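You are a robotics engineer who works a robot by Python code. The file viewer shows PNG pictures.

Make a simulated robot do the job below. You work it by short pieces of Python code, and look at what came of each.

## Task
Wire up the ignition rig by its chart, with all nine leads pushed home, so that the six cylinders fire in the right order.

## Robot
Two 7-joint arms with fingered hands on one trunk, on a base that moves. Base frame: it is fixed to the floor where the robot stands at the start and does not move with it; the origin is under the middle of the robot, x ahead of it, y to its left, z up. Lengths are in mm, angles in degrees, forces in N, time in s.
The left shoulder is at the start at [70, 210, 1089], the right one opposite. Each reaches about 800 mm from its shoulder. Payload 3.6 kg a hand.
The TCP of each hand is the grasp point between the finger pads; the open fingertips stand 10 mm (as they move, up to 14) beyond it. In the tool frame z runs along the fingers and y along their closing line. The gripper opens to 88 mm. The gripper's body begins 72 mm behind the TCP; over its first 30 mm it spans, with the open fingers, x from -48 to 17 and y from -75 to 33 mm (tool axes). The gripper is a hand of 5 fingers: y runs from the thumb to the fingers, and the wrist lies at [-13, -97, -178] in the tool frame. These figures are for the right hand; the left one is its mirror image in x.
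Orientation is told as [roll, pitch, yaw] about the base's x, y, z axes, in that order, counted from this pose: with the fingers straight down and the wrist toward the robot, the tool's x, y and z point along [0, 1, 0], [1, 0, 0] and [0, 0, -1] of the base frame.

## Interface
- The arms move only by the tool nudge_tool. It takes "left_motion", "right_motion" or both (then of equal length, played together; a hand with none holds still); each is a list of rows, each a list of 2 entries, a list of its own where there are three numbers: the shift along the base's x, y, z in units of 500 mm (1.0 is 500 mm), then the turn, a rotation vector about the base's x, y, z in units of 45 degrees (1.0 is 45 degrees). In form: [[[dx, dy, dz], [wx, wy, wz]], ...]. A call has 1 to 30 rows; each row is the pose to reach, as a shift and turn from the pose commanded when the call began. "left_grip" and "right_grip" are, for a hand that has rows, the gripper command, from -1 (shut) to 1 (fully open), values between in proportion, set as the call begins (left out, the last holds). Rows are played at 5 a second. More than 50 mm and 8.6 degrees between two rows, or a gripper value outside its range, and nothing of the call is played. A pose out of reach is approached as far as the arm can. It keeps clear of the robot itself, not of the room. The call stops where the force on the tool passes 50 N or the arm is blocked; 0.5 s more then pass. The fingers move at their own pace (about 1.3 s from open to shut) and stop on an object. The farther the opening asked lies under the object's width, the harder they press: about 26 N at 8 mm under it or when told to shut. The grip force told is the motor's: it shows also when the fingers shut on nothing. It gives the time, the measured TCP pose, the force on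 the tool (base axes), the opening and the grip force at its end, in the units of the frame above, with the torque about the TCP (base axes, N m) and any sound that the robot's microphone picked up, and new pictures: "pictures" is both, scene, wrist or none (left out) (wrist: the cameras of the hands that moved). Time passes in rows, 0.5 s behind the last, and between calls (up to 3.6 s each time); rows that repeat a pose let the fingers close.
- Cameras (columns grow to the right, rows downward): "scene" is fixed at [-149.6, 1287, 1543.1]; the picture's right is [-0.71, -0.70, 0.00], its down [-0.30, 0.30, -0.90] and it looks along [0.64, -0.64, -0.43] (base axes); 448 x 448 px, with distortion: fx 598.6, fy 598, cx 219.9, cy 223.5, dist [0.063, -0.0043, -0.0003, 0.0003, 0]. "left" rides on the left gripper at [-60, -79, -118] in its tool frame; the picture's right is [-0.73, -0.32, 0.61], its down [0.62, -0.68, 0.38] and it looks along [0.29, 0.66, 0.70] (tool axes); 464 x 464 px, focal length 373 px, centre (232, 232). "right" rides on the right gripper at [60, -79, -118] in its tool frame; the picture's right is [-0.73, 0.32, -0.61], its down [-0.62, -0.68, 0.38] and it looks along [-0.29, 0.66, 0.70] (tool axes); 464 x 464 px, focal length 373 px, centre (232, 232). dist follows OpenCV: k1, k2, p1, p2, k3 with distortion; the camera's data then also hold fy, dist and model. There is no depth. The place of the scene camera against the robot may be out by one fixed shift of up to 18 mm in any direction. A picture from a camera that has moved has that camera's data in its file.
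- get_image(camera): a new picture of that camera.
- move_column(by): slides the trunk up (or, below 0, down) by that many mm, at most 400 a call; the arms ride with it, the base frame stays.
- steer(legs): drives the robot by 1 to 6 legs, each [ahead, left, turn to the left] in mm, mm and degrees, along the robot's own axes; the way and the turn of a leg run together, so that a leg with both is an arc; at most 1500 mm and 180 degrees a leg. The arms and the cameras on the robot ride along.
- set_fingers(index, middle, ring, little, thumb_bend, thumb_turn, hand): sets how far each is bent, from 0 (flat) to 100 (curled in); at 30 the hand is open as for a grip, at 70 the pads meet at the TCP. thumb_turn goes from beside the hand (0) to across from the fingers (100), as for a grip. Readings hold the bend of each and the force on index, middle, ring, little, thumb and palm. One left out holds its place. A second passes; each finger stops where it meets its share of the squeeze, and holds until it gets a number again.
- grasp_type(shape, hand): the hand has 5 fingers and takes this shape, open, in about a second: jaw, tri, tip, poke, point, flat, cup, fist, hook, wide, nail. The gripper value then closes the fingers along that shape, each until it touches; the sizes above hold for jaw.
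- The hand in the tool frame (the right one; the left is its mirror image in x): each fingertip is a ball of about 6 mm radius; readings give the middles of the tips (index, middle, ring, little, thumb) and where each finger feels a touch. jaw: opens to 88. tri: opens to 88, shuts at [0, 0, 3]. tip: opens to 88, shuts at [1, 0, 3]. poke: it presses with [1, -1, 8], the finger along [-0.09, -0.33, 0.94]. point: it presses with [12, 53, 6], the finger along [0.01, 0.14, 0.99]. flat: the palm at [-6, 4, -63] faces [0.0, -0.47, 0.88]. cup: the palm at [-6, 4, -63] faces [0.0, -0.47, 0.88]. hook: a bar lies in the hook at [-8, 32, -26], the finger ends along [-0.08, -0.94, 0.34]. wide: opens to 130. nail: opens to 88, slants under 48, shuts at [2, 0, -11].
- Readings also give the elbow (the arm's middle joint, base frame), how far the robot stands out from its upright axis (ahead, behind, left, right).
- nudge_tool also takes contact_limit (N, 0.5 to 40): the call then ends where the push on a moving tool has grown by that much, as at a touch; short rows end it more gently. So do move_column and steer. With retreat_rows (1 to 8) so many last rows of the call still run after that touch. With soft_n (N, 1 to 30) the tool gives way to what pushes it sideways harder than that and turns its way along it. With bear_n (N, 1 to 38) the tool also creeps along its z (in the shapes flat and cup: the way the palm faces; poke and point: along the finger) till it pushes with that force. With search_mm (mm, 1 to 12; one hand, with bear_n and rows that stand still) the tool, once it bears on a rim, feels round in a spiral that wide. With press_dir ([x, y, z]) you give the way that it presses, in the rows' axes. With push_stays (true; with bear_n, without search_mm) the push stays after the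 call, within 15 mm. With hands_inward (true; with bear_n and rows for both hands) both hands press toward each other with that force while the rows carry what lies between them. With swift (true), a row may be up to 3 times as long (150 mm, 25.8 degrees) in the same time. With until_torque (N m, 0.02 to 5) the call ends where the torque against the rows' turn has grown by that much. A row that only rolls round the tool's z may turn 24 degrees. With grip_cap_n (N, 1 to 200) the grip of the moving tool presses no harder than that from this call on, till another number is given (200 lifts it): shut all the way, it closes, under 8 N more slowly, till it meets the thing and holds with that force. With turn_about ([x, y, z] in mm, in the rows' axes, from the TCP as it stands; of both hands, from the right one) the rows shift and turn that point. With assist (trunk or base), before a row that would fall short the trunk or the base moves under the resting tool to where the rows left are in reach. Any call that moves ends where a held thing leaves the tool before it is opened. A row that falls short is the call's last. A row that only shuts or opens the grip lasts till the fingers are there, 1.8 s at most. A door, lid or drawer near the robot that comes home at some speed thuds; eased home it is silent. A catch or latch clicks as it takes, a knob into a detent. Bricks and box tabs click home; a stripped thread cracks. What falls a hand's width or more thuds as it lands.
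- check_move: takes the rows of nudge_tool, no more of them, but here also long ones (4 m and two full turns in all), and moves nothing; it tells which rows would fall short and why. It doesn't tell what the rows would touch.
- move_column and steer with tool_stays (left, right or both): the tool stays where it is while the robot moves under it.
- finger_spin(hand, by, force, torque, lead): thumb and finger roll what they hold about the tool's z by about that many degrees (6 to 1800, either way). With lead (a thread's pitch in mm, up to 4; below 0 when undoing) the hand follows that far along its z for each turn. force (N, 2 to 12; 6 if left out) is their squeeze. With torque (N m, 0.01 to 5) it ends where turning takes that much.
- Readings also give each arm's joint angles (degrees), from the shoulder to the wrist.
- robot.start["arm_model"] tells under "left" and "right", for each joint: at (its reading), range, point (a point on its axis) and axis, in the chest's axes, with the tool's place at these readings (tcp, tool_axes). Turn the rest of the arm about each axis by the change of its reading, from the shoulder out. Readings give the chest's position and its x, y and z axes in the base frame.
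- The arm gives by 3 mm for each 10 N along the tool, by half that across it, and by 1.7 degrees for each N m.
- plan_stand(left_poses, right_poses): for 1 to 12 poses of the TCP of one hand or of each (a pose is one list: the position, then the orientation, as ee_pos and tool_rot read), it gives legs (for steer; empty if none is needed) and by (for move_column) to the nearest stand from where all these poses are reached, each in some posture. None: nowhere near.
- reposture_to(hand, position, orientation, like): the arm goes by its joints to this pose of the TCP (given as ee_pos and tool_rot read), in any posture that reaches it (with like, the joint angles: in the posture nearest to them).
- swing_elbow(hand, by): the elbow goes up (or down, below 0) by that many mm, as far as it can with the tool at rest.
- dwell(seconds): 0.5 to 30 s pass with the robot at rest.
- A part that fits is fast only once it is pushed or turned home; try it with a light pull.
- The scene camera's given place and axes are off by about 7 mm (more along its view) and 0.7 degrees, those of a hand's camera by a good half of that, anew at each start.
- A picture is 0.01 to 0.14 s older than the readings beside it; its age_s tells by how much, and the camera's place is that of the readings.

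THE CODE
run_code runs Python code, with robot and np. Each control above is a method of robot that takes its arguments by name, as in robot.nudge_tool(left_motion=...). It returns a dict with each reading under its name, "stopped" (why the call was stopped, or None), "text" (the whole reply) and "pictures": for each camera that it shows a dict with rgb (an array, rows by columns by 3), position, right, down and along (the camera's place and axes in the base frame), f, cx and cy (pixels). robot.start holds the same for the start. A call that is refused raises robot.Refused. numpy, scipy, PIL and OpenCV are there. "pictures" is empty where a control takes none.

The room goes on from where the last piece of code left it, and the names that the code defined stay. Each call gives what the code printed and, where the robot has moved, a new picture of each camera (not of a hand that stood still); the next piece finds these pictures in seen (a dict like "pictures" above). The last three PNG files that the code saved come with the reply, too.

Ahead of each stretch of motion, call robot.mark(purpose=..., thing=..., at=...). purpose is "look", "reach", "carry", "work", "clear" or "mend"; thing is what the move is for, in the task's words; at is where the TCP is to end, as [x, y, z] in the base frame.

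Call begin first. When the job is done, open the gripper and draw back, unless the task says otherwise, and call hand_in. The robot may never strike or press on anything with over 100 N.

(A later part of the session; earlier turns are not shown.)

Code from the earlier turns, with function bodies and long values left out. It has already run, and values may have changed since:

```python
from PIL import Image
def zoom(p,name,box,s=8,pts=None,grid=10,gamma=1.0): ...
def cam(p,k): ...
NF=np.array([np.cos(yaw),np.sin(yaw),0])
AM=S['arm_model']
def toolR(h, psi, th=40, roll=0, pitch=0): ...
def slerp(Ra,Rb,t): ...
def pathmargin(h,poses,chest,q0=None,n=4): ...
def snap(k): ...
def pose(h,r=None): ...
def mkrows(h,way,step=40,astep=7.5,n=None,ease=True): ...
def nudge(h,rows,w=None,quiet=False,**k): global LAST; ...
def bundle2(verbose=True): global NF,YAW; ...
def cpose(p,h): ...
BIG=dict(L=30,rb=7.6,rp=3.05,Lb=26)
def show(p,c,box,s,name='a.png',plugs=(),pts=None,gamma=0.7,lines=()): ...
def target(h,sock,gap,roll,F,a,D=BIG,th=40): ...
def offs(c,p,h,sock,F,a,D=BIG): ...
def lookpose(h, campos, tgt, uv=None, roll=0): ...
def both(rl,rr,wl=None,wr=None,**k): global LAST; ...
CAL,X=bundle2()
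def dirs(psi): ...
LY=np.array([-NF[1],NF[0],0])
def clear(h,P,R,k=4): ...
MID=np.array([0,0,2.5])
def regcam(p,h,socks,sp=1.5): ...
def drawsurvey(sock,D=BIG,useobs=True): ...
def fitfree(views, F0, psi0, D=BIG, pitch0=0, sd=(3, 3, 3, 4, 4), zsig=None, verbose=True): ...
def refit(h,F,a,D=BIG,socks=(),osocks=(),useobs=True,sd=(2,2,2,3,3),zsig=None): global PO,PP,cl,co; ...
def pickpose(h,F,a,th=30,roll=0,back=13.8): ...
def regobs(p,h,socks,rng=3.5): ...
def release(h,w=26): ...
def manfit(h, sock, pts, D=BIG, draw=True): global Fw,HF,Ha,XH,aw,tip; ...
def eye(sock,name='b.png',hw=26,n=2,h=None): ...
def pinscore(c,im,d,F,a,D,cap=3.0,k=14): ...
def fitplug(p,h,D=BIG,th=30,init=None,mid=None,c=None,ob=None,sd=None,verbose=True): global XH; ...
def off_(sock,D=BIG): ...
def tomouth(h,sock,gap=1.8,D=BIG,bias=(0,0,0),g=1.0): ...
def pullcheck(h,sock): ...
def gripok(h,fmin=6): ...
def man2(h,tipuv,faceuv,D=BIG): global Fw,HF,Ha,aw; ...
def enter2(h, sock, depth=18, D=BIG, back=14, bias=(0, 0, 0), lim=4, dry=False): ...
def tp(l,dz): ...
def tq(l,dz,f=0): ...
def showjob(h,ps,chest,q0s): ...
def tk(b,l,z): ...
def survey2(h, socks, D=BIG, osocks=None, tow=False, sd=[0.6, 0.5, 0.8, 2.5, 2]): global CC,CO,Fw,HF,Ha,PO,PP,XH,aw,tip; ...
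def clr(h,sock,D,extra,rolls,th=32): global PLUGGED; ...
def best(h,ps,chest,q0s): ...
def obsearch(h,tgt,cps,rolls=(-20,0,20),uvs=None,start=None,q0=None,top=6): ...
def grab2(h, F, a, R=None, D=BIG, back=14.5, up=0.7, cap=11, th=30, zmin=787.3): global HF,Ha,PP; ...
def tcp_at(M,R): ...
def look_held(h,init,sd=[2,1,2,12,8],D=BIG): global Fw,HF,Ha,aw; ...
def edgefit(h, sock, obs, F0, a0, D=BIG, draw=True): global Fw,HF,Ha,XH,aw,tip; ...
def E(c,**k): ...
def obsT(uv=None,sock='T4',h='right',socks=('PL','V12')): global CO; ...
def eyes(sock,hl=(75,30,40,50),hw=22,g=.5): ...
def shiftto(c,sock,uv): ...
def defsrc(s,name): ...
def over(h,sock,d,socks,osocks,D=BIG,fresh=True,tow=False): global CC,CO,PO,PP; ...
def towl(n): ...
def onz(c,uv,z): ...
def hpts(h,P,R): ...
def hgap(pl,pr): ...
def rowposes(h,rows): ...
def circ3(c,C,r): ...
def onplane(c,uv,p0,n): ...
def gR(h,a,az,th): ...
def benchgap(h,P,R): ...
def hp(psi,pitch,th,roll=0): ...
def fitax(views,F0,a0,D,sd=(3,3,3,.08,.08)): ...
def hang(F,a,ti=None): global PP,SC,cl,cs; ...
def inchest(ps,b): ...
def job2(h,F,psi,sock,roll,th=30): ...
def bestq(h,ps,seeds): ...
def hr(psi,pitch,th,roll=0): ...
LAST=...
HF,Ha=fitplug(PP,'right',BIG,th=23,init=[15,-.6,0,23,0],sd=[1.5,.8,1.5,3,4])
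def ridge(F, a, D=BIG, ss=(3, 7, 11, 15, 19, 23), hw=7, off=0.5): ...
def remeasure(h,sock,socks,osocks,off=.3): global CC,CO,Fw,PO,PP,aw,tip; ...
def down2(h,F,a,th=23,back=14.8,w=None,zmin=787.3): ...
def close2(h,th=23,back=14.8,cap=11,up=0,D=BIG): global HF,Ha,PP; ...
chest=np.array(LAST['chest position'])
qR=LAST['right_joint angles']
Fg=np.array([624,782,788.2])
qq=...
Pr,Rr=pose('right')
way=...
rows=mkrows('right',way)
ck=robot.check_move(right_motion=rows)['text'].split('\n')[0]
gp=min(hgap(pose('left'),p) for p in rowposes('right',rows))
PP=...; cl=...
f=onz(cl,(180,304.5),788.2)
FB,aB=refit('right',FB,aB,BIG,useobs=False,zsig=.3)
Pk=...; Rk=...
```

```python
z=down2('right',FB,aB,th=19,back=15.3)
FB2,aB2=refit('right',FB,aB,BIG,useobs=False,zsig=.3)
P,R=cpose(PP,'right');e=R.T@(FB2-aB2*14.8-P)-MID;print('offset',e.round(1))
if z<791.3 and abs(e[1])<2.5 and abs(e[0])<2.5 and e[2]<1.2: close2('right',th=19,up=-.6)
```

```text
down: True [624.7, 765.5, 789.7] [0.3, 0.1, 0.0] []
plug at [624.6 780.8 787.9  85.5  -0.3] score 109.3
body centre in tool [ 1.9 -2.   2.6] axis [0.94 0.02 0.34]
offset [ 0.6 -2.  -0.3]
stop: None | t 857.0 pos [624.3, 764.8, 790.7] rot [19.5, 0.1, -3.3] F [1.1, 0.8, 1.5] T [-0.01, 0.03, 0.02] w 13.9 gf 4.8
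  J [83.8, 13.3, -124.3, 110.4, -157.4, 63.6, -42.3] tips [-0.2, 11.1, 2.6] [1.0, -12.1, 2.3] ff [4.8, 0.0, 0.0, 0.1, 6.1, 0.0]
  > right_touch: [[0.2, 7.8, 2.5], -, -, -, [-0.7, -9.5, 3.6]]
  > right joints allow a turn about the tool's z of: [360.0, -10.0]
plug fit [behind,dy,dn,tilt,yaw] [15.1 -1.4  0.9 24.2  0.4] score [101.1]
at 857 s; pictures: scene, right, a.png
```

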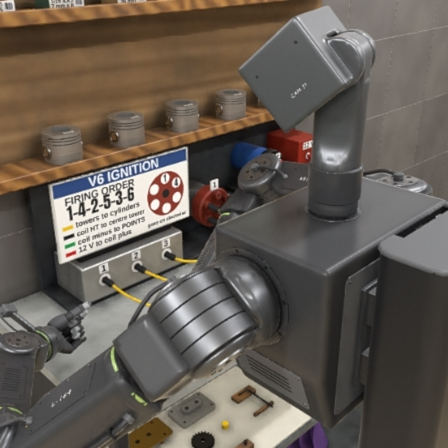

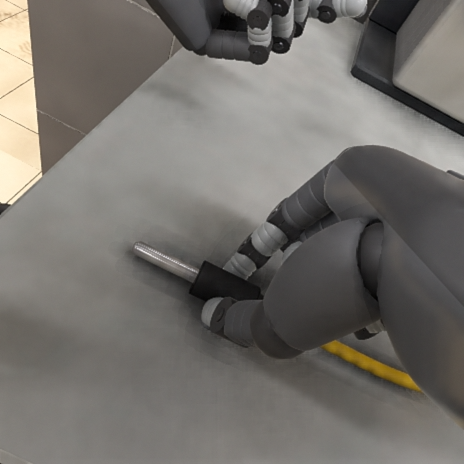

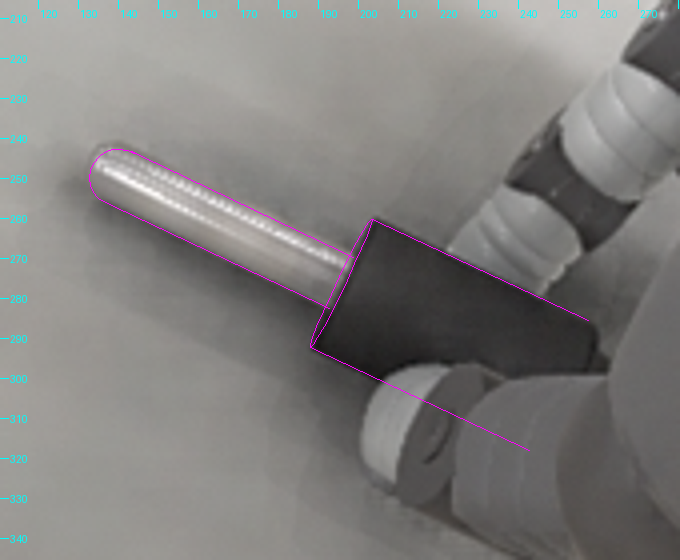

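```python
chest=np.array(LAST['chest position']);qR=LAST['right_joint angles'];qL=LAST['left_joint angles'];print(chest,AM['right']['range'])
Pr,Rr=pose('right')
for roll in(15,20):
  Pt,Rt=target('right','T1',12,roll,HF,Ha,BIG,th=25)
  for mid in[(700,540,940),(740,540,940),(750,520,960)]:
    ps=[(Pr,Rr),(Pr+[0,0,15],Rr),(Pr+[20,-40,75],slerp(Rr,Rt,.15)),(np.array(mid,float),slerp(Rr,Rt,.7)),(Pt-NF*35+[0,40,15],Rt),(Pt,Rt)]
    pm=pathmargin('right',ps,chest,qR,n=6);print(roll,mid,[round(m) for m,q in pm],pm[3][1],pm[4][1],pm[5][1])
print(Pt)
for cp in[(725,590,980),(725,680,1000),(740,680,1000),(740,660,1010)]:
  for roll in(-45,-25):
    Pq,Rq=lookpose('left',np.array(cp,float),X['T1']-NF*15,roll=roll)
    m=pathmargin('left',[pose('left'),(Pq,Rq)],chest,qL,n=6)[1];A,ra=hpts('left',Pq,Rq)
    print(cp,roll,Pq.round(),round(m[0]),m[1],'gap',round(hgap((Pq,Rq),(Pt,Rt))),'lowest',round((A[:,2]-ra).min()),clear('left',Pq,Rq,2))
```

```text
[ 189.   714.1 1160.8] [[-66.0, 170.0], [-23.0, 147.0], [-147.0, 147.0], [2.0, 144.0], [-164.0, 164.0], [-81.0, 81.0], [-172.0, 172.0]]
15 (700, 540, 940) [6, 7, 12, 6, 6, 10] [ 114.   40. -128.  121. -121.   75.  -16.] [ 106.   58. -117.   92. -114.   75.  -38.] [  99.   56. -111.   78. -113.   71.  -48.]
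15 (740, 540, 940) [6, 7, 12, 8, 6, 10] [ 110.   38. -125.  112. -120.   73.  -23.] [ 106.   58. -117.   92. -114.   75.  -38.] [  99.   56. -111.   78. -113.   71.  -48.]
15 (750, 520, 960) [6, 7, 12, 8, 6, 10] [ 111.   41. -123.  111. -118.   73.  -28.] [ 106.   58. -117.   92. -114.   75.  -38.] [  99.   56. -111.   78. -113.   71.  -48.]
20 (700, 540, 940) [6, 7, 12, 7, 7, 12] [ 111.   43. -124.  121. -121.   74.  -18.] [ 104.   61. -113.   91. -111.   74.  -41.] [  97.   57. -108.   76. -109.   69.  -51.]
20 (740, 540, 940) [6, 7, 12, 9, 7, 12] [ 108.   41. -121.  112. -120.   72.  -25.] [ 104.   61. -113.   91. -111.   74.  -41.] [  97.   57. -108.   76. -109.   69.  -51.]
20 (750, 520, 960) [6, 7, 12, 9, 7, 12] [ 109.   44. -120.  111. -118.   72.  -30.] [ 104.   61. -113.   91. -111.   74.  -41.] [  97.   57. -108.   76. -109.   69.  -51.]
[812.90826231 278.5791062  946.1175354 ]
(725, 590, 980) -45 [745. 445. 931.] 12 [ 41. -11. -54.  55. 100. -15.  60.] gap 134 lowest 857 [(63, 'k3', 'plugS3'), (65, 'k1', 'plugS3')]
(725, 590, 980) -25 [757. 451. 920.] 8 [ 41. -15. -44.  47. 108. -23.  24.] gap 140 lowest 853 [(46, 'k4', 'plugS3'), (47, 'k3', 'plugS3')]
(725, 680, 1000) -45 [732. 535. 948.] 28 [ 36.   5. -49.  77.  88. -26.  77.] gap 205 lowest 874 [(83, 'k3', 'plugS2'), (85, 'k1', 'plugS2')]
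(725, 680, 1000) -25 [745. 541. 937.] 25 [ 37.   2. -43.  69.  96. -31.  45.] gap 214 lowest 871 [(64, 'k4', 'plugS2'), (65, 'k3', 'plugS2')]
(740, 680, 1000) -45 [742. 535. 948.] 26 [ 38.   3. -47.  72.  93. -30.  70.] gap 204 lowest 874 [(74, 'k3', 'plugS2'), (78, 'k1', 'plugS2')]
(740, 680, 1000) -25 [755. 540. 937.] 23 [ 39.  -0. -41.  63.  99. -36.  39.] gap 213 lowest 871 [(55, 'k4', 'plugS2'), (58, 'k3', 'plugS2')]
(740, 660, 1010) -45 [744. 517. 953.] 26 [ 41.   3. -52.  71.  89. -27.  78.] gap 185 lowest 881 [(76, 'k3', 'plugS2'), (80, 'k1', 'plugS2')]
(740, 660, 1010) -25 [756. 522. 942.] 22 [ 41.  -1. -46.  63.  97. -32.  45.] gap 195 lowest 877 [(54, 'k4', 'plugS2'), (58, 'k3', 'plugS2')]
at 857 s; pictures: none, as the robot has not moved
```

```python
Pt,Rt=target('right','T1',12,18,HF,Ha,BIG,th=25)
way=[(Pr+[0,0,14],Rr),(Pr+[12,-45,75],slerp(Rr,Rt,.12)),(np.array([680,620,925.]),slerp(Rr,Rt,.42)),(np.array([735,510,950.]),slerp(Rr,Rt,.72))]
rows=mkrows('right',way,step=22,astep=5);ck=robot.check_move(right_motion=rows)['text'].split('\n')[0];gp=min(hgap(pose('left'),p) for p in rowposes('right',rows));print(len(rows),ck,gp)
if 'every row' in ck and gp>30:
    robot.mark(purpose='carry',thing='yellow lead plug to distributor tower 1',at=[735,510,950])
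    nudge('right',rows)
    PP=snap('right');PO=snap('left');Image.fromarray(np.hstack([PP['rgb'],PO['rgb']])).resize((1856,928),Image.LANCZOS).save('a.png')
```

```text
17 every row is in reach 70.81076817318878
stop: None | t 861.7 pos [735.3, 511.2, 948.0] rot [26.0, 12.4, -66.4] F [-0.3, -0.2, 1.3] T [0.01, 0.01, 0.01] w 12.1 gf 5.1
  J [108.4, 45.9, -120.4, 114.3, -120.5, 73.9, -26.9] tips [0.8, 11.5, 3.0] [-0.4, -12.5, 2.0] ff [3.8, 0.0, 0.1, 0.0, 4.1, 0.0]
  > right_touch: [[1.2, 6.3, 3.1], -, -, -, [0.0, -8.7, 3.0]]
  > right joints allow a turn about the tool's z of: [360.0, -150.0]
at 862 s; pictures: scene, right, a.png
```

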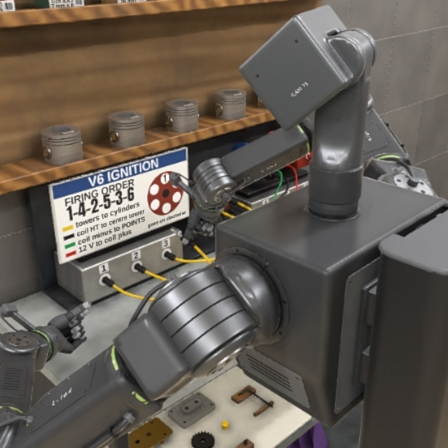

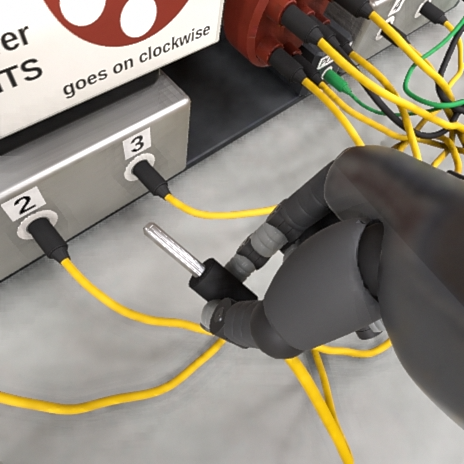

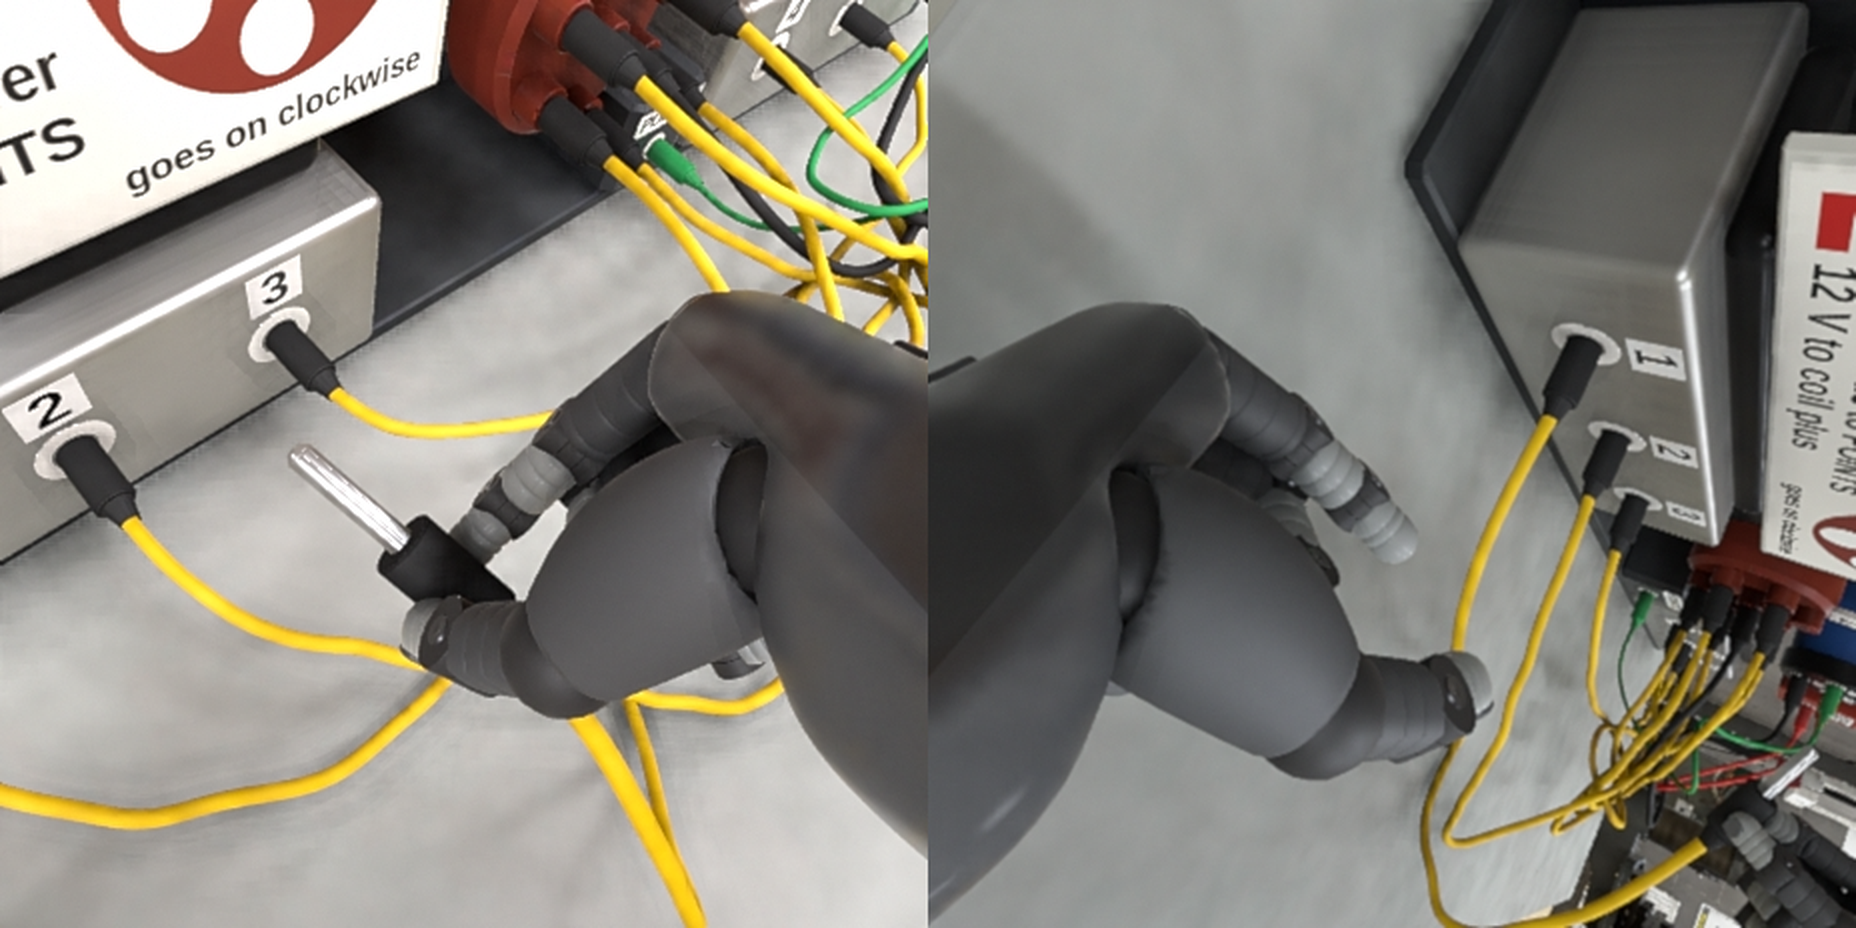

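```python
PP=snap('right');PO=snap('left');cl=cam(PP,'right');co=cam(PO,'left')
a=zoom(PP,None,(135,210,265,320),6);b=zoom(PO,None,(380,365,460,445),8)
W=Image.new('RGB',(a.width+b.width,max(a.height,b.height)));W.paste(a,(0,0));W.paste(b,(a.width,0));W.save('b.png')
HF,Ha=fitplug(PP,'right',BIG,th=2,init=[15,-1,0,2,5],sd=[1.5,.8,1.5,8,6])
P,R=cpose(PP,'right');Fw=P+R@HF;aw=R@Ha;print(np.degrees(np.arcsin(aw[2])),np.degrees(np.arctan2(aw[1],aw[0])))
q=cl.proj(Fw);a=show(PP,cl,(q[0]-75,q[1]-65,q[0]+65,q[1]+45),5,None,plugs=[(Fw,aw,BIG)]);q=co.proj(Fw);b=show(PO,co,(q[0]-40,q[1]-40,q[0]+40,q[1]+40),7,None,plugs=[(Fw,aw,BIG)])
W=Image.new('RGB',(a.width+b.width,max(a.height,b.height)));W.paste(a,(0,0));W.paste(b,(a.width,0));W.save('a.png')
```

```text
plug fit [behind,dy,dn,tilt,yaw] [14.9 -2.4  1.1 -1.8  0.8] score [136.2]
26.869021018369327 16.498868608597327
at 862 s; pictures: b.png, a.png
```

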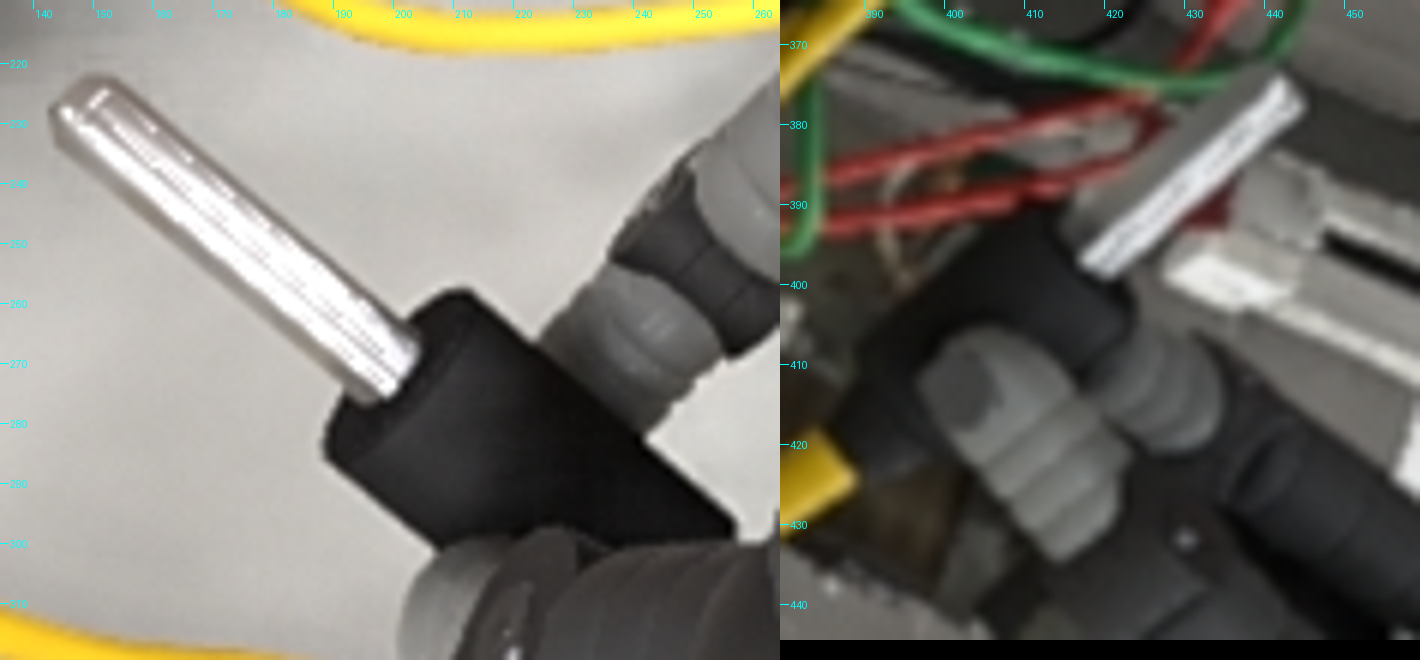

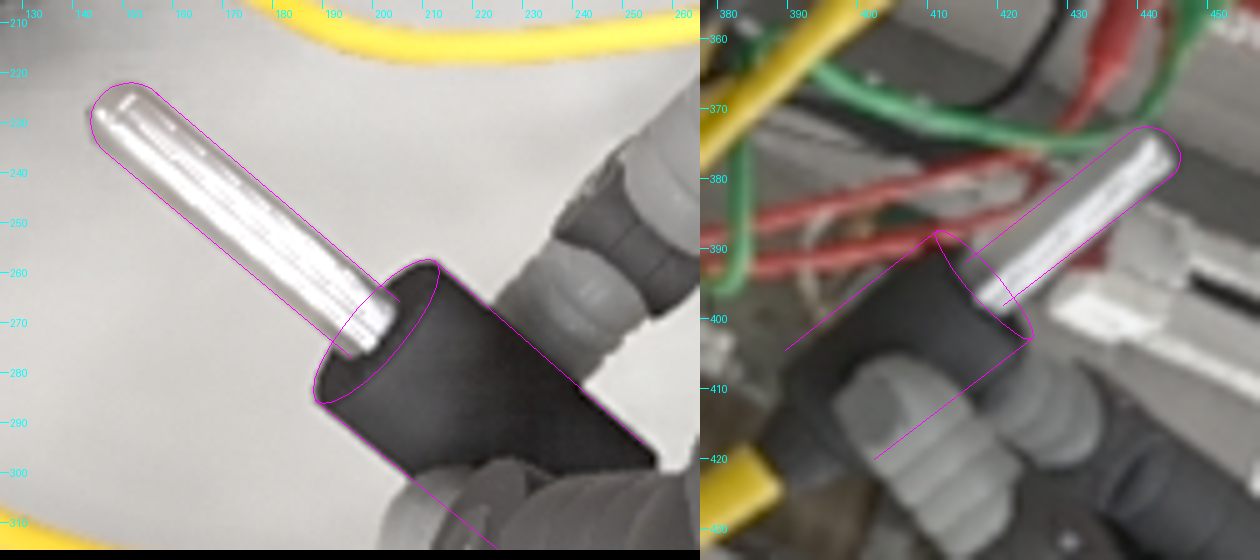

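```python
chest=np.array(LAST['chest position']);qR=LAST['right_joint angles'];Pr,Rr=pose('right')
for th in(0,8,16):
  for roll in(5,15,22):
    for yaw in(0,8):
        R1=toolR('right',YAW+yaw,th,roll);a1=R1@Ha
        Pe=X['T1']-NF*1-R1@(HF+Ha*30);Pg=Pe-NF*15
        Pi=X['T1']-NF*30-R1@MID
        pm=pathmargin('right',[(Pr,Rr),(Pg,R1),(Pe,R1),(Pi,R1)],chest,qR,n=8)
        print(th,roll,yaw,'pitch %.0f yaw %.0f'%(np.degrees(np.arcsin(a1[2])),np.degrees(np.arcsin(a1@LY))),[round(m) for m,q in pm[1:]],clear('right',Pe,R1,2),clear('right',Pi,R1,2))
```

```text
0 5 0 pitch 2 yaw -1 [0, 0, 0] [(-4, 'cam', 'chart'), (24, 'brk', 'chart')] [(-8, 'cam', 'chart'), (8, 'brk', 'chart')]
0 5 8 pitch 2 yaw 7 [1, 1, 1] [(2, 'cam', 'chart'), (27, 'pip1', 'plugT4')] [(-15, 'cam', 'chart'), (18, 'pip1', 'tow')]
0 15 0 pitch 1 yaw -1 [0, 0, 0] [(17, 'cam', 'chart'), (24, 'pip1', 'plugT4')] [(15, 'cam', 'chart'), (20, 'pip1', 'tow')]
0 15 8 pitch 1 yaw 7 [2, 2, 1] [(17, 'cam', 'chart'), (22, 'pip1', 'plugT4')] [(6, 'cam', 'chart'), (16, 'pip1', 'tow')]
0 22 0 pitch 1 yaw -1 [0, 0, 0] [(20, 'pip1', 'plugT4'), (20, 'pip2', 'plugT4')] [(17, 'pip1', 'plugT4'), (18, 'pip1', 'tow')]
0 22 8 pitch 1 yaw 7 [2, 1, 0] [(18, 'pip1', 'plugT4'), (22, 'pip2', 'plugT4')] [(13, 'pip1', 'tow'), (17, 'pip1', 'plugT4')]
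8 5 0 pitch 10 yaw -2 [2, 3, 3] [(9, 'cam', 'chart'), (23, 'pip2', 'plugT4')] [(-4, 'cam', 'chart'), (25, 'pip1', 'tow')]
8 5 8 pitch 10 yaw 6 [5, 6, 6] [(17, 'cam', 'chart'), (22, 'pip1', 'plugT4')] [(1, 'cam', 'chart'), (22, 'pip1', 'tow')]
8 15 0 pitch 9 yaw -3 [4, 5, 4] [(17, 'pip2', 'plugT4'), (19, 'pip1', 'plugT4')] [(17, 'cam', 'chart'), (22, 'pip1', 'plugT4')]
8 15 8 pitch 9 yaw 5 [7, 7, 7] [(16, 'pip1', 'plugT4'), (18, 'pip2', 'plugT4')] [(15, 'cam', 'chart'), (19, 'pip1', 'tow')]
8 22 0 pitch 9 yaw -4 [5, 5, 5] [(12, 'pip2', 'plugT4'), (14, 'pip1', 'plugT4')] [(18, 'pip1', 'plugT4'), (19, 'pip2', 'plugT4')]
8 22 8 pitch 9 yaw 4 [7, 7, 6] [(12, 'pip1', 'plugT4'), (15, 'pip2', 'plugT4')] [(17, 'pip1', 'plugT4'), (17, 'pip1', 'tow')]
16 5 0 pitch 18 yaw -2 [5, 6, 6] [(15, 'pip2', 'plugT4'), (19, 'pip1', 'plugT4')] [(11, 'cam', 'chart'), (27, 'pip2', 'plugT4')]
16 5 8 pitch 18 yaw 5 [8, 9, 9] [(16, 'pip2', 'plugT4'), (19, 'pip3', 'plugT4')] [(19, 'cam', 'chart'), (25, 'pip1', 'tow')]
16 15 0 pitch 17 yaw -5 [8, 9, 8] [(9, 'pip2', 'plugT4'), (13, 'pip1', 'plugT4')] [(22, 'pip1', 'plugT4'), (22, 'pip2', 'plugT4')]
16 15 8 pitch 17 yaw 2 [11, 11, 11] [(11, 'pip2', 'plugT4'), (14, 'pip1', 'plugT4')] [(22, 'pip1', 'plugT4'), (22, 'pip1', 'tow')]
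16 22 0 pitch 16 yaw -7 [10, 10, 10] [(5, 'pip2', 'plugT4'), (9, 'pip1', 'plugT4')] [(17, 'pip2', 'plugT4'), (18, 'pip1', 'plugT4')]
16 22 8 pitch 16 yaw 0 [12, 12, 11] [(7, 'pip2', 'plugT4'), (10, 'pip1', 'plugT4')] [(18, 'pip1', 'plugT4'), (18, 'pip2', 'plugT4')]
at 862 s; pictures: none, as the robot has not moved
```

```python
R1=toolR('right',YAW+8,12,14);Pg=X['T1']-NF*17-R1@(HF+Ha*30);print(Pg)
wayR=[(np.array([752,420,968.]),slerp(Rr,R1,.5)),(np.array([772,325,972.]),slerp(Rr,R1,.9)),(Pg-NF*18+[0,6,14],R1),(Pg,R1)]
Pq,Rq=lookpose('left',np.array([732,680,1000.]),X['T1']-NF*15,roll=-45);Pl,Rl=pose('left')
wayL=[(np.array([748,690,930.]),slerp(Rl,Rq,.45)),(Pq,Rq)]
rr=mkrows('right',wayR,step=20,astep=5);rl=mkrows('left',wayL,n=len(rr))
ck=robot.check_move(left_motion=rl,right_motion=rr)['text'];print(len(rr),ck.split('\n')[:2])
gp=min(hgap(a,b) for a,b in zip(rowposes('left',rl),rowposes('right',rr)));print('gap',gp,min(clear('right',*p,1)[0] for p in rowposes('right',rr)),min(clear('left',*p,1)[0] for p in rowposes('left',rl)))
if 'every row' in ck and gp>40 and gripok('right',3):
    robot.mark(purpose='carry',thing='yellow lead plug to distributor tower 1',at=Pg.round().tolist())
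    both(rl,rr)
    PP=snap('right');PO=snap('left');Image.fromarray(np.hstack([PP['rgb'],PO['rgb']])).resize((1856,928),Image.LANCZOS).save('a.png')
```

```text
[809.98036495 274.86506637 936.21780443]
15 ['every row is in reach', 'left fingertips at the last pose, as now bent (base frame): [[751.0, 525.0, 938.0], [734.0, 570.0, 932.0], [723.0, 574.0, 922.0], [716.0, 578.0, 913.0], [722.0, 537.0, 962.0]]']
gap 205.1136029497705 (16, 'pip2', 'plugT4') (37, 'k4', 'table')
stop: None | t 865.3 pos [737.9, 531.3, 948.8] rot [-115.0, 38.3, -22.1] F [-0.3, -0.6, 0.6] T [0.04, 0.02, -0.03] w 26.7 gf 0.0
  J [45.5, 10.2, -63.1, 75.7, 105.5, -17.0, 72.0] tips [0.4, 19.3, 3.1] [-0.4, -19.6, 1.9] ff [0.0, 0.0, 0.1, 0.0, 0.0, 0.0]
  > right_touch: [[0.8, 7.7, 3.2], -, -, -, [-0.8, -8.0, 3.2]]
  > left joints allow a turn about the tool's z of: [30.0, -70.0]
  > right joints allow a turn about the tool's z of: [30.0, -70.0]
stop: None | t 865.3 pos [808.9, 273.4, 936.2] rot [11.7, 14.1, -84.4] F [0.0, -0.3, -0.9] T [0.0, -0.01, -0.03] w 12.1 gf 5.3
  J [104.1, 49.6, -121.5, 67.9, -99.4, 69.8, -68.9] tips [0.8, 11.5, 3.0] [1.1, -12.4, 2.5] ff [4.7, 0.0, 0.0, 0.1, 4.8, 0.0]
  > right_touch: [[0.8, 7.7, 3.2], -, -, -, [-0.8, -8.0, 3.2]]
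  > left joints allow a turn about the tool's z of: [30.0, -70.0]
  > right joints allow a turn about the tool's z of: [30.0, -70.0]
at 865 s; pictures: scene, right, left, a.png
```

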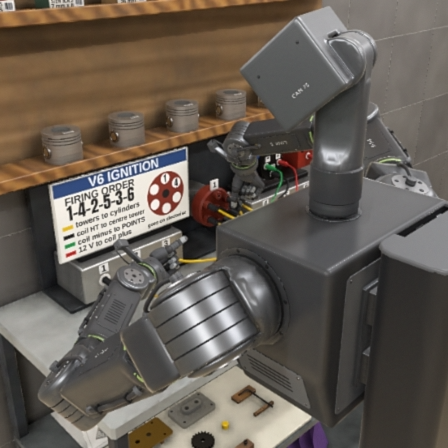

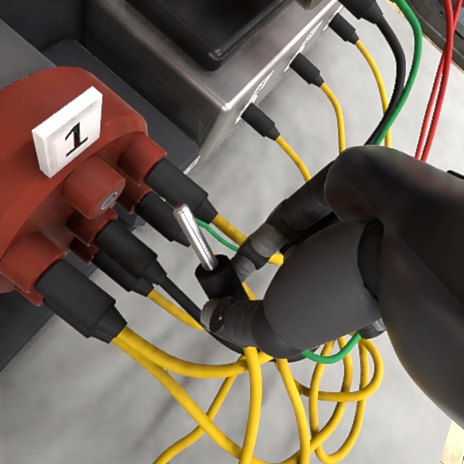

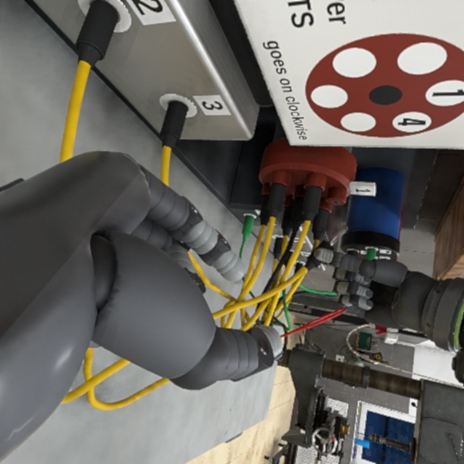

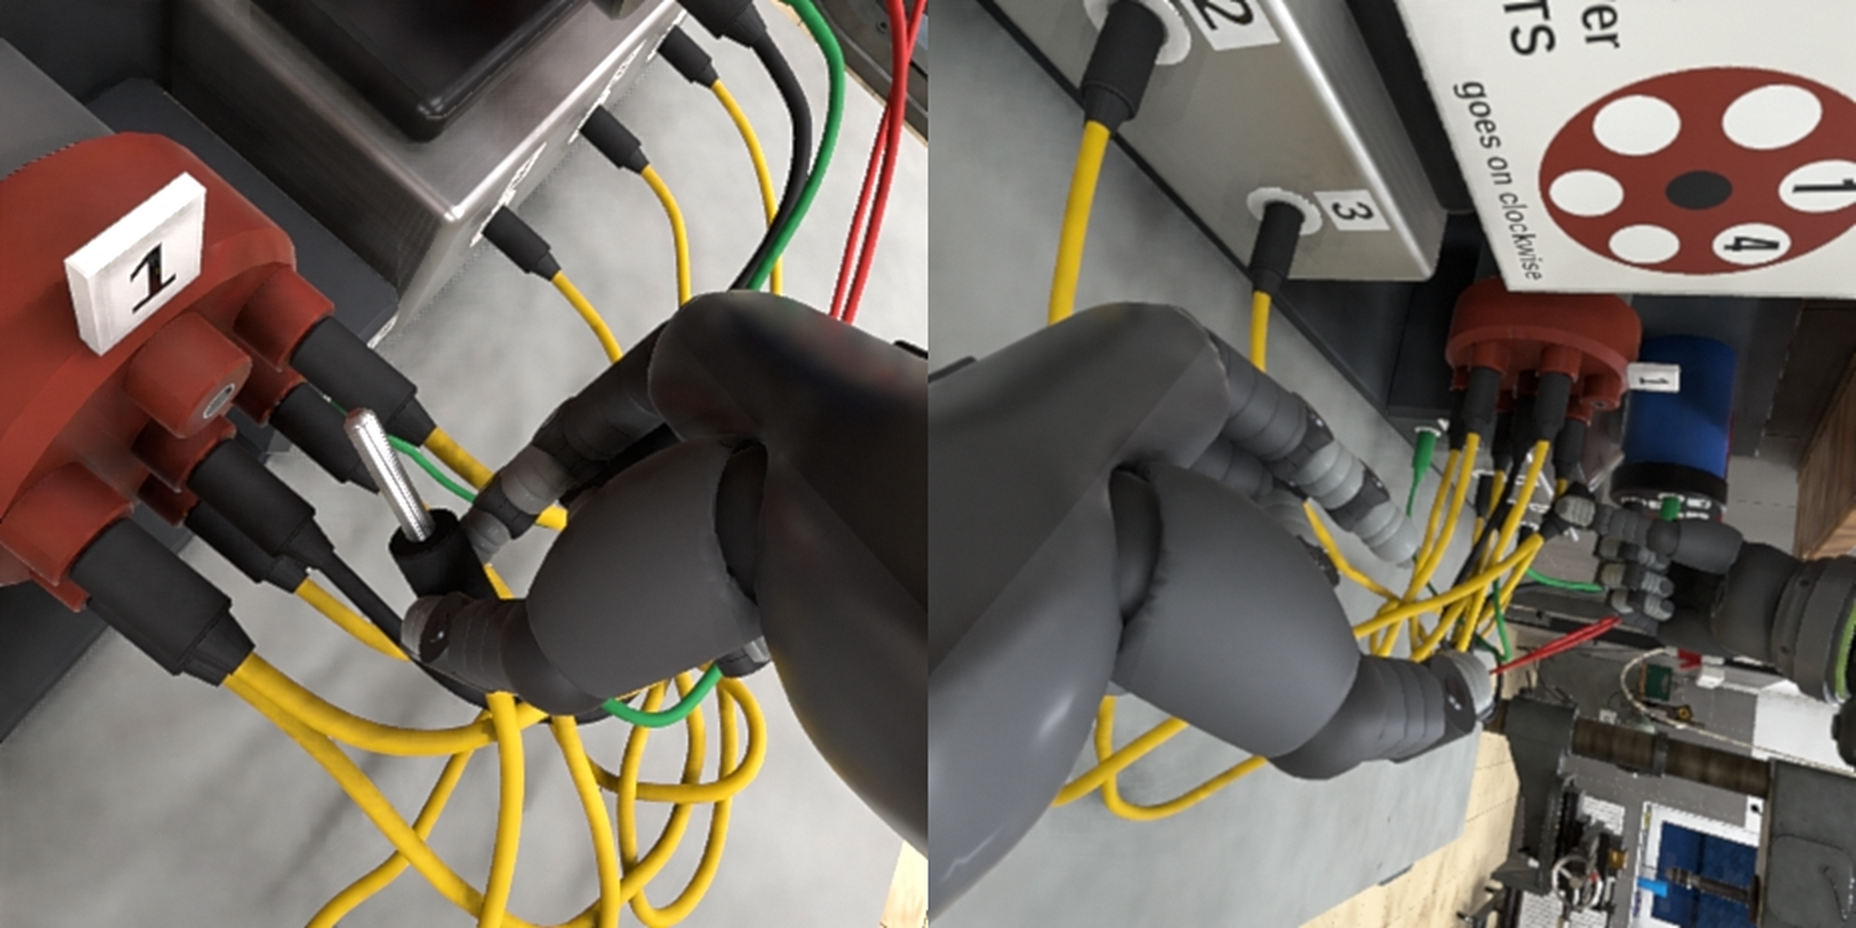

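```python
PP=snap('right');PO=snap('left')
CC=regcam(PP,'right',['T1'])[0];CO=regobs(PO,'left',['T1'])[0]
HF,Ha=fitplug(PP,'right',BIG,th=-18,c=CC,init=[14,-2,1,-18,12],sd=[1.5,.8,1.5,8,8])
Fw,aw,tip=offs(CC,PP,'right','T1',HF,Ha,BIG);drawsurvey('T1');eye('T1','c.png',hw=45)
zoom(PP,'b.png',(150,185,270,320),7,gamma=.6)
```

```text
right T1 [-3.5  2.8] 0.85; cam shift [-0.3 -1.5  0.5] [-0.02  0.   -0.01] res 0.1
left joint shift [0.95 1.25] {'T1': np.float64(0.38)}
plug fit [behind,dy,dn,tilt,yaw] [ 14.   -1.7   1.6 -23.2   9. ] score [143.7]
tip rel socket: in -22.5 left -13.1 up 11.8 | axis yaw -10.0 pitch 30.8
at 869 s; pictures: a.png, c.png, b.png
```

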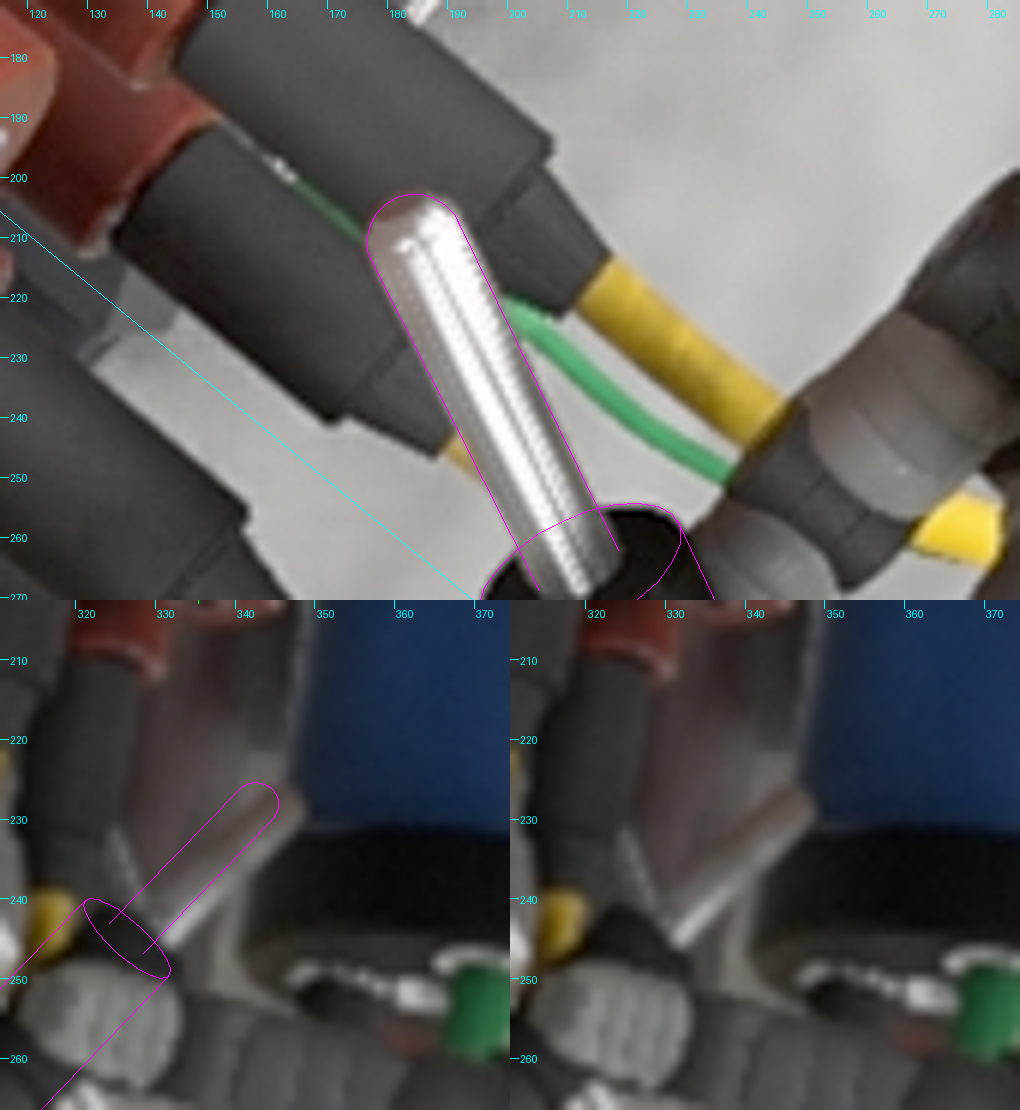

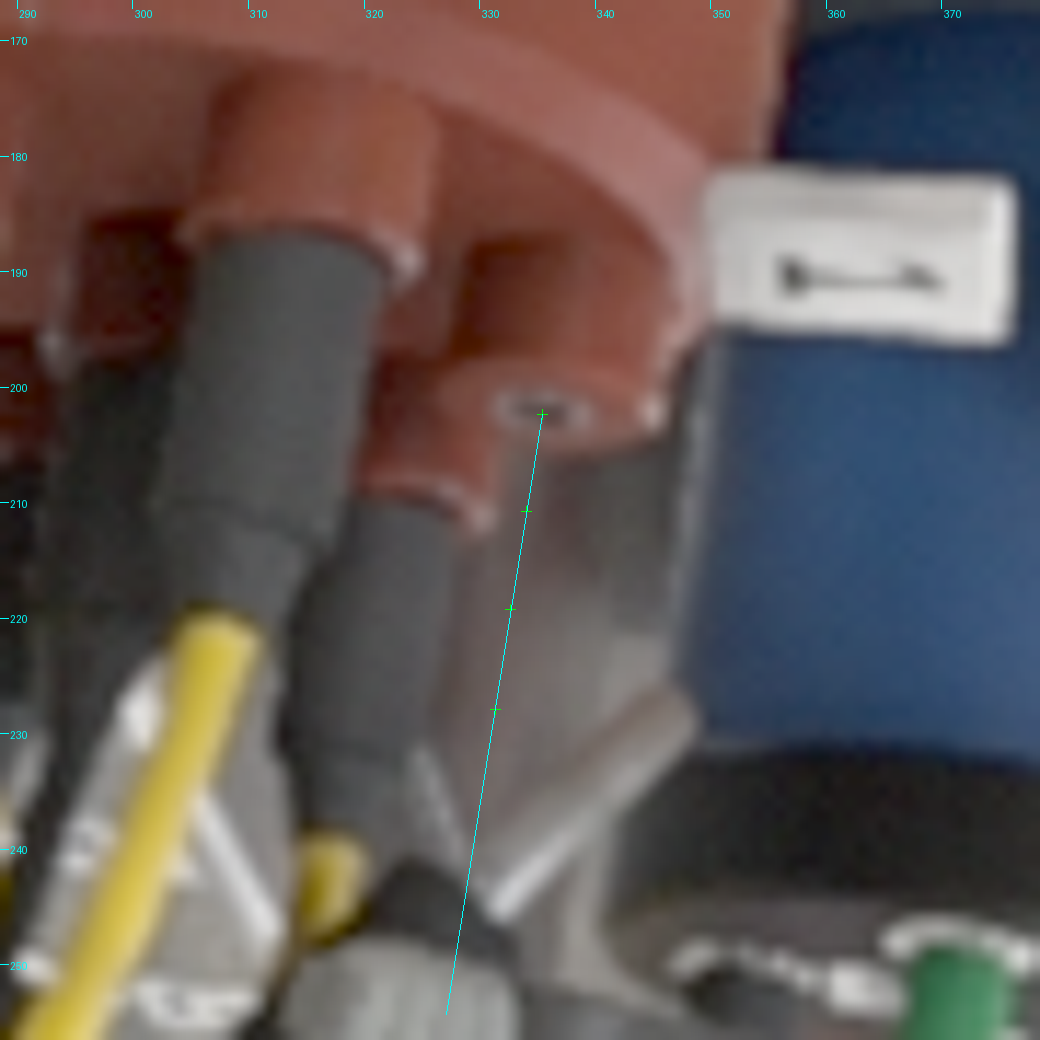

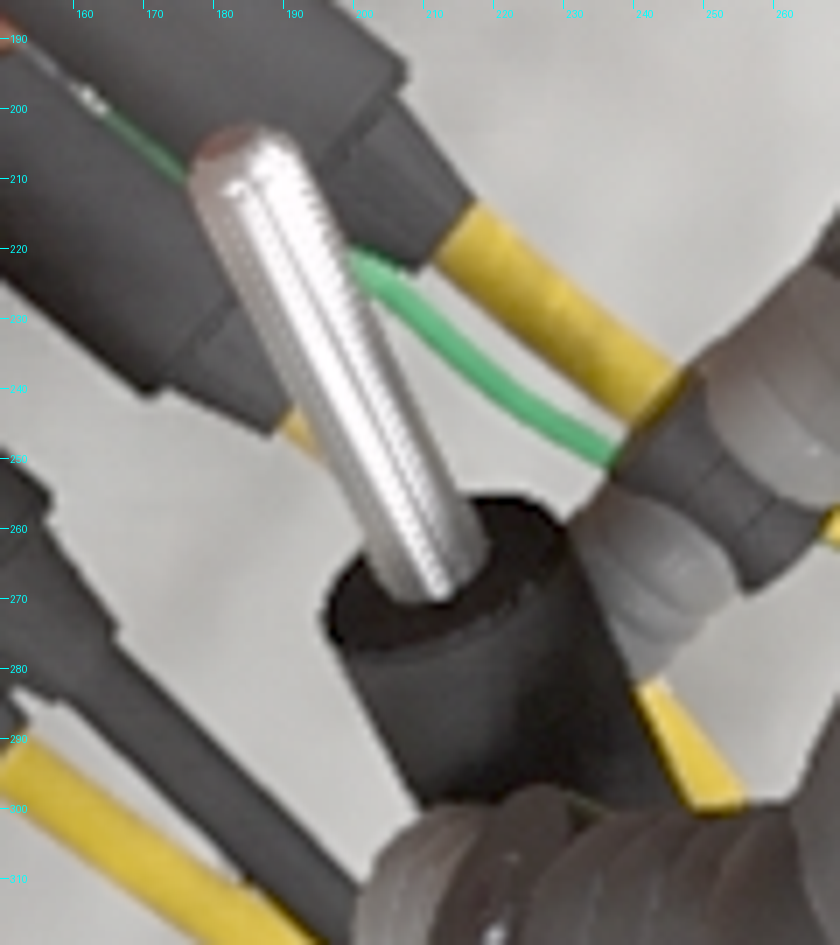

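```python
manfit('right','T1',[(346.5,228.5),(338,236.3),(328.5,245)])
P,R=cpose(PP,'right');Pr,Rr=pose('right');chest=np.array(LAST['chest position']);qR=LAST['right_joint angles']
for pitch in(35,25):
  a1=NF*np.cos(np.radians(pitch))+np.array([0,0,np.sin(np.radians(pitch))])-LY*.05
  Mw=X['T1']-a1*44+NF*2
  for th in(4,12):
    for roll in(0,7,14):
      for yaw in(15,):
        R1=toolR('right',YAW+yaw,th,roll);Pe=Mw-R1@MID;Pi=X['T1']-NF*28-R1@MID
        pm=pathmargin('right',[(Pr,Rr),(Pe,R1),(Pi,R1)],chest,qR,n=5)
        print(pitch,th,roll,Pe.round(),[round(m) for m,q in pm[1:]],clear('right',Pe,R1,3),clear('right',Pi,R1,2))
```

```text
manual fit [ 14.8  -2.6   0.8 -26.5   5. ] 146.5
tip rel socket: in -23.8 left -10.3 up 16.1 | axis yaw -7.1 pitch 35.3
35 4 0 [837. 282. 921.] [7, 5] [(4, 'pip2', 'plugT4'), (6, 'pip1', 'plugT4'), (8, 'cam', 'chart')] [(2, 'cam', 'chart'), (18, 'pip1', 'tow')]
35 4 7 [837. 282. 921.] [8, 6] [(0, 'pip2', 'plugT4'), (2, 'pip1', 'plugT4'), (4, 'cam', 'chart')] [(-2, 'cam', 'chart'), (15, 'pip1', 'tow')]
35 4 14 [837. 282. 921.] [8, 6] [(-4, 'pip2', 'plugT4'), (-3, 'pip1', 'plugT4'), (6, 'pip3', 'plugT4')] [(5, 'cam', 'chart'), (13, 'pip1', 'tow')]
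35 12 0 [837. 282. 921.] [10, 9] [(6, 'pip1', 'plugT4'), (6, 'pip2', 'plugT4'), (9, 'pip3', 'plugT4')] [(19, 'cam', 'chart'), (21, 'pip1', 'tow')]
35 12 7 [837. 282. 921.] [11, 10] [(2, 'pip1', 'plugT4'), (2, 'pip2', 'plugT4'), (6, 'pip3', 'plugT4')] [(16, 'cam', 'chart'), (18, 'pip1', 'tow')]
35 12 14 [837. 281. 921.] [12, 11] [(-3, 'pip1', 'plugT4'), (-2, 'pip2', 'plugT4'), (2, 'pip3', 'plugT4')] [(16, 'pip1', 'tow'), (20, 'cam', 'chart')]
25 4 0 [833. 282. 927.] [6, 5] [(12, 'cam', 'chart'), (13, 'pip1', 'plugT4'), (14, 'pip2', 'plugT4')] [(2, 'cam', 'chart'), (18, 'pip1', 'tow')]
25 4 7 [833. 282. 927.] [7, 6] [(8, 'cam', 'chart'), (8, 'pip1', 'plugT4'), (10, 'pip2', 'plugT4')] [(-2, 'cam', 'chart'), (15, 'pip1', 'tow')]
25 4 14 [833. 282. 927.] [7, 6] [(3, 'pip1', 'plugT4'), (6, 'pip2', 'plugT4'), (10, 'cam', 'chart')] [(5, 'cam', 'chart'), (13, 'pip1', 'tow')]
25 12 0 [833. 282. 927.] [9, 9] [(13, 'pip1', 'plugT4'), (13, 'pip2', 'plugT4'), (16, 'pip3', 'plugT4')] [(19, 'cam', 'chart'), (21, 'pip1', 'tow')]
25 12 7 [833. 282. 927.] [11, 10] [(9, 'pip1', 'plugT4'), (9, 'pip2', 'plugT4'), (12, 'pip3', 'plugT4')] [(16, 'cam', 'chart'), (18, 'pip1', 'tow')]
25 12 14 [833. 282. 927.] [12, 11] [(4, 'pip1', 'plugT4'), (5, 'pip2', 'plugT4'), (9, 'pip3', 'plugT4')] [(16, 'pip1', 'tow'), (20, 'cam', 'chart')]
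at 869 s; pictures: a.png
```

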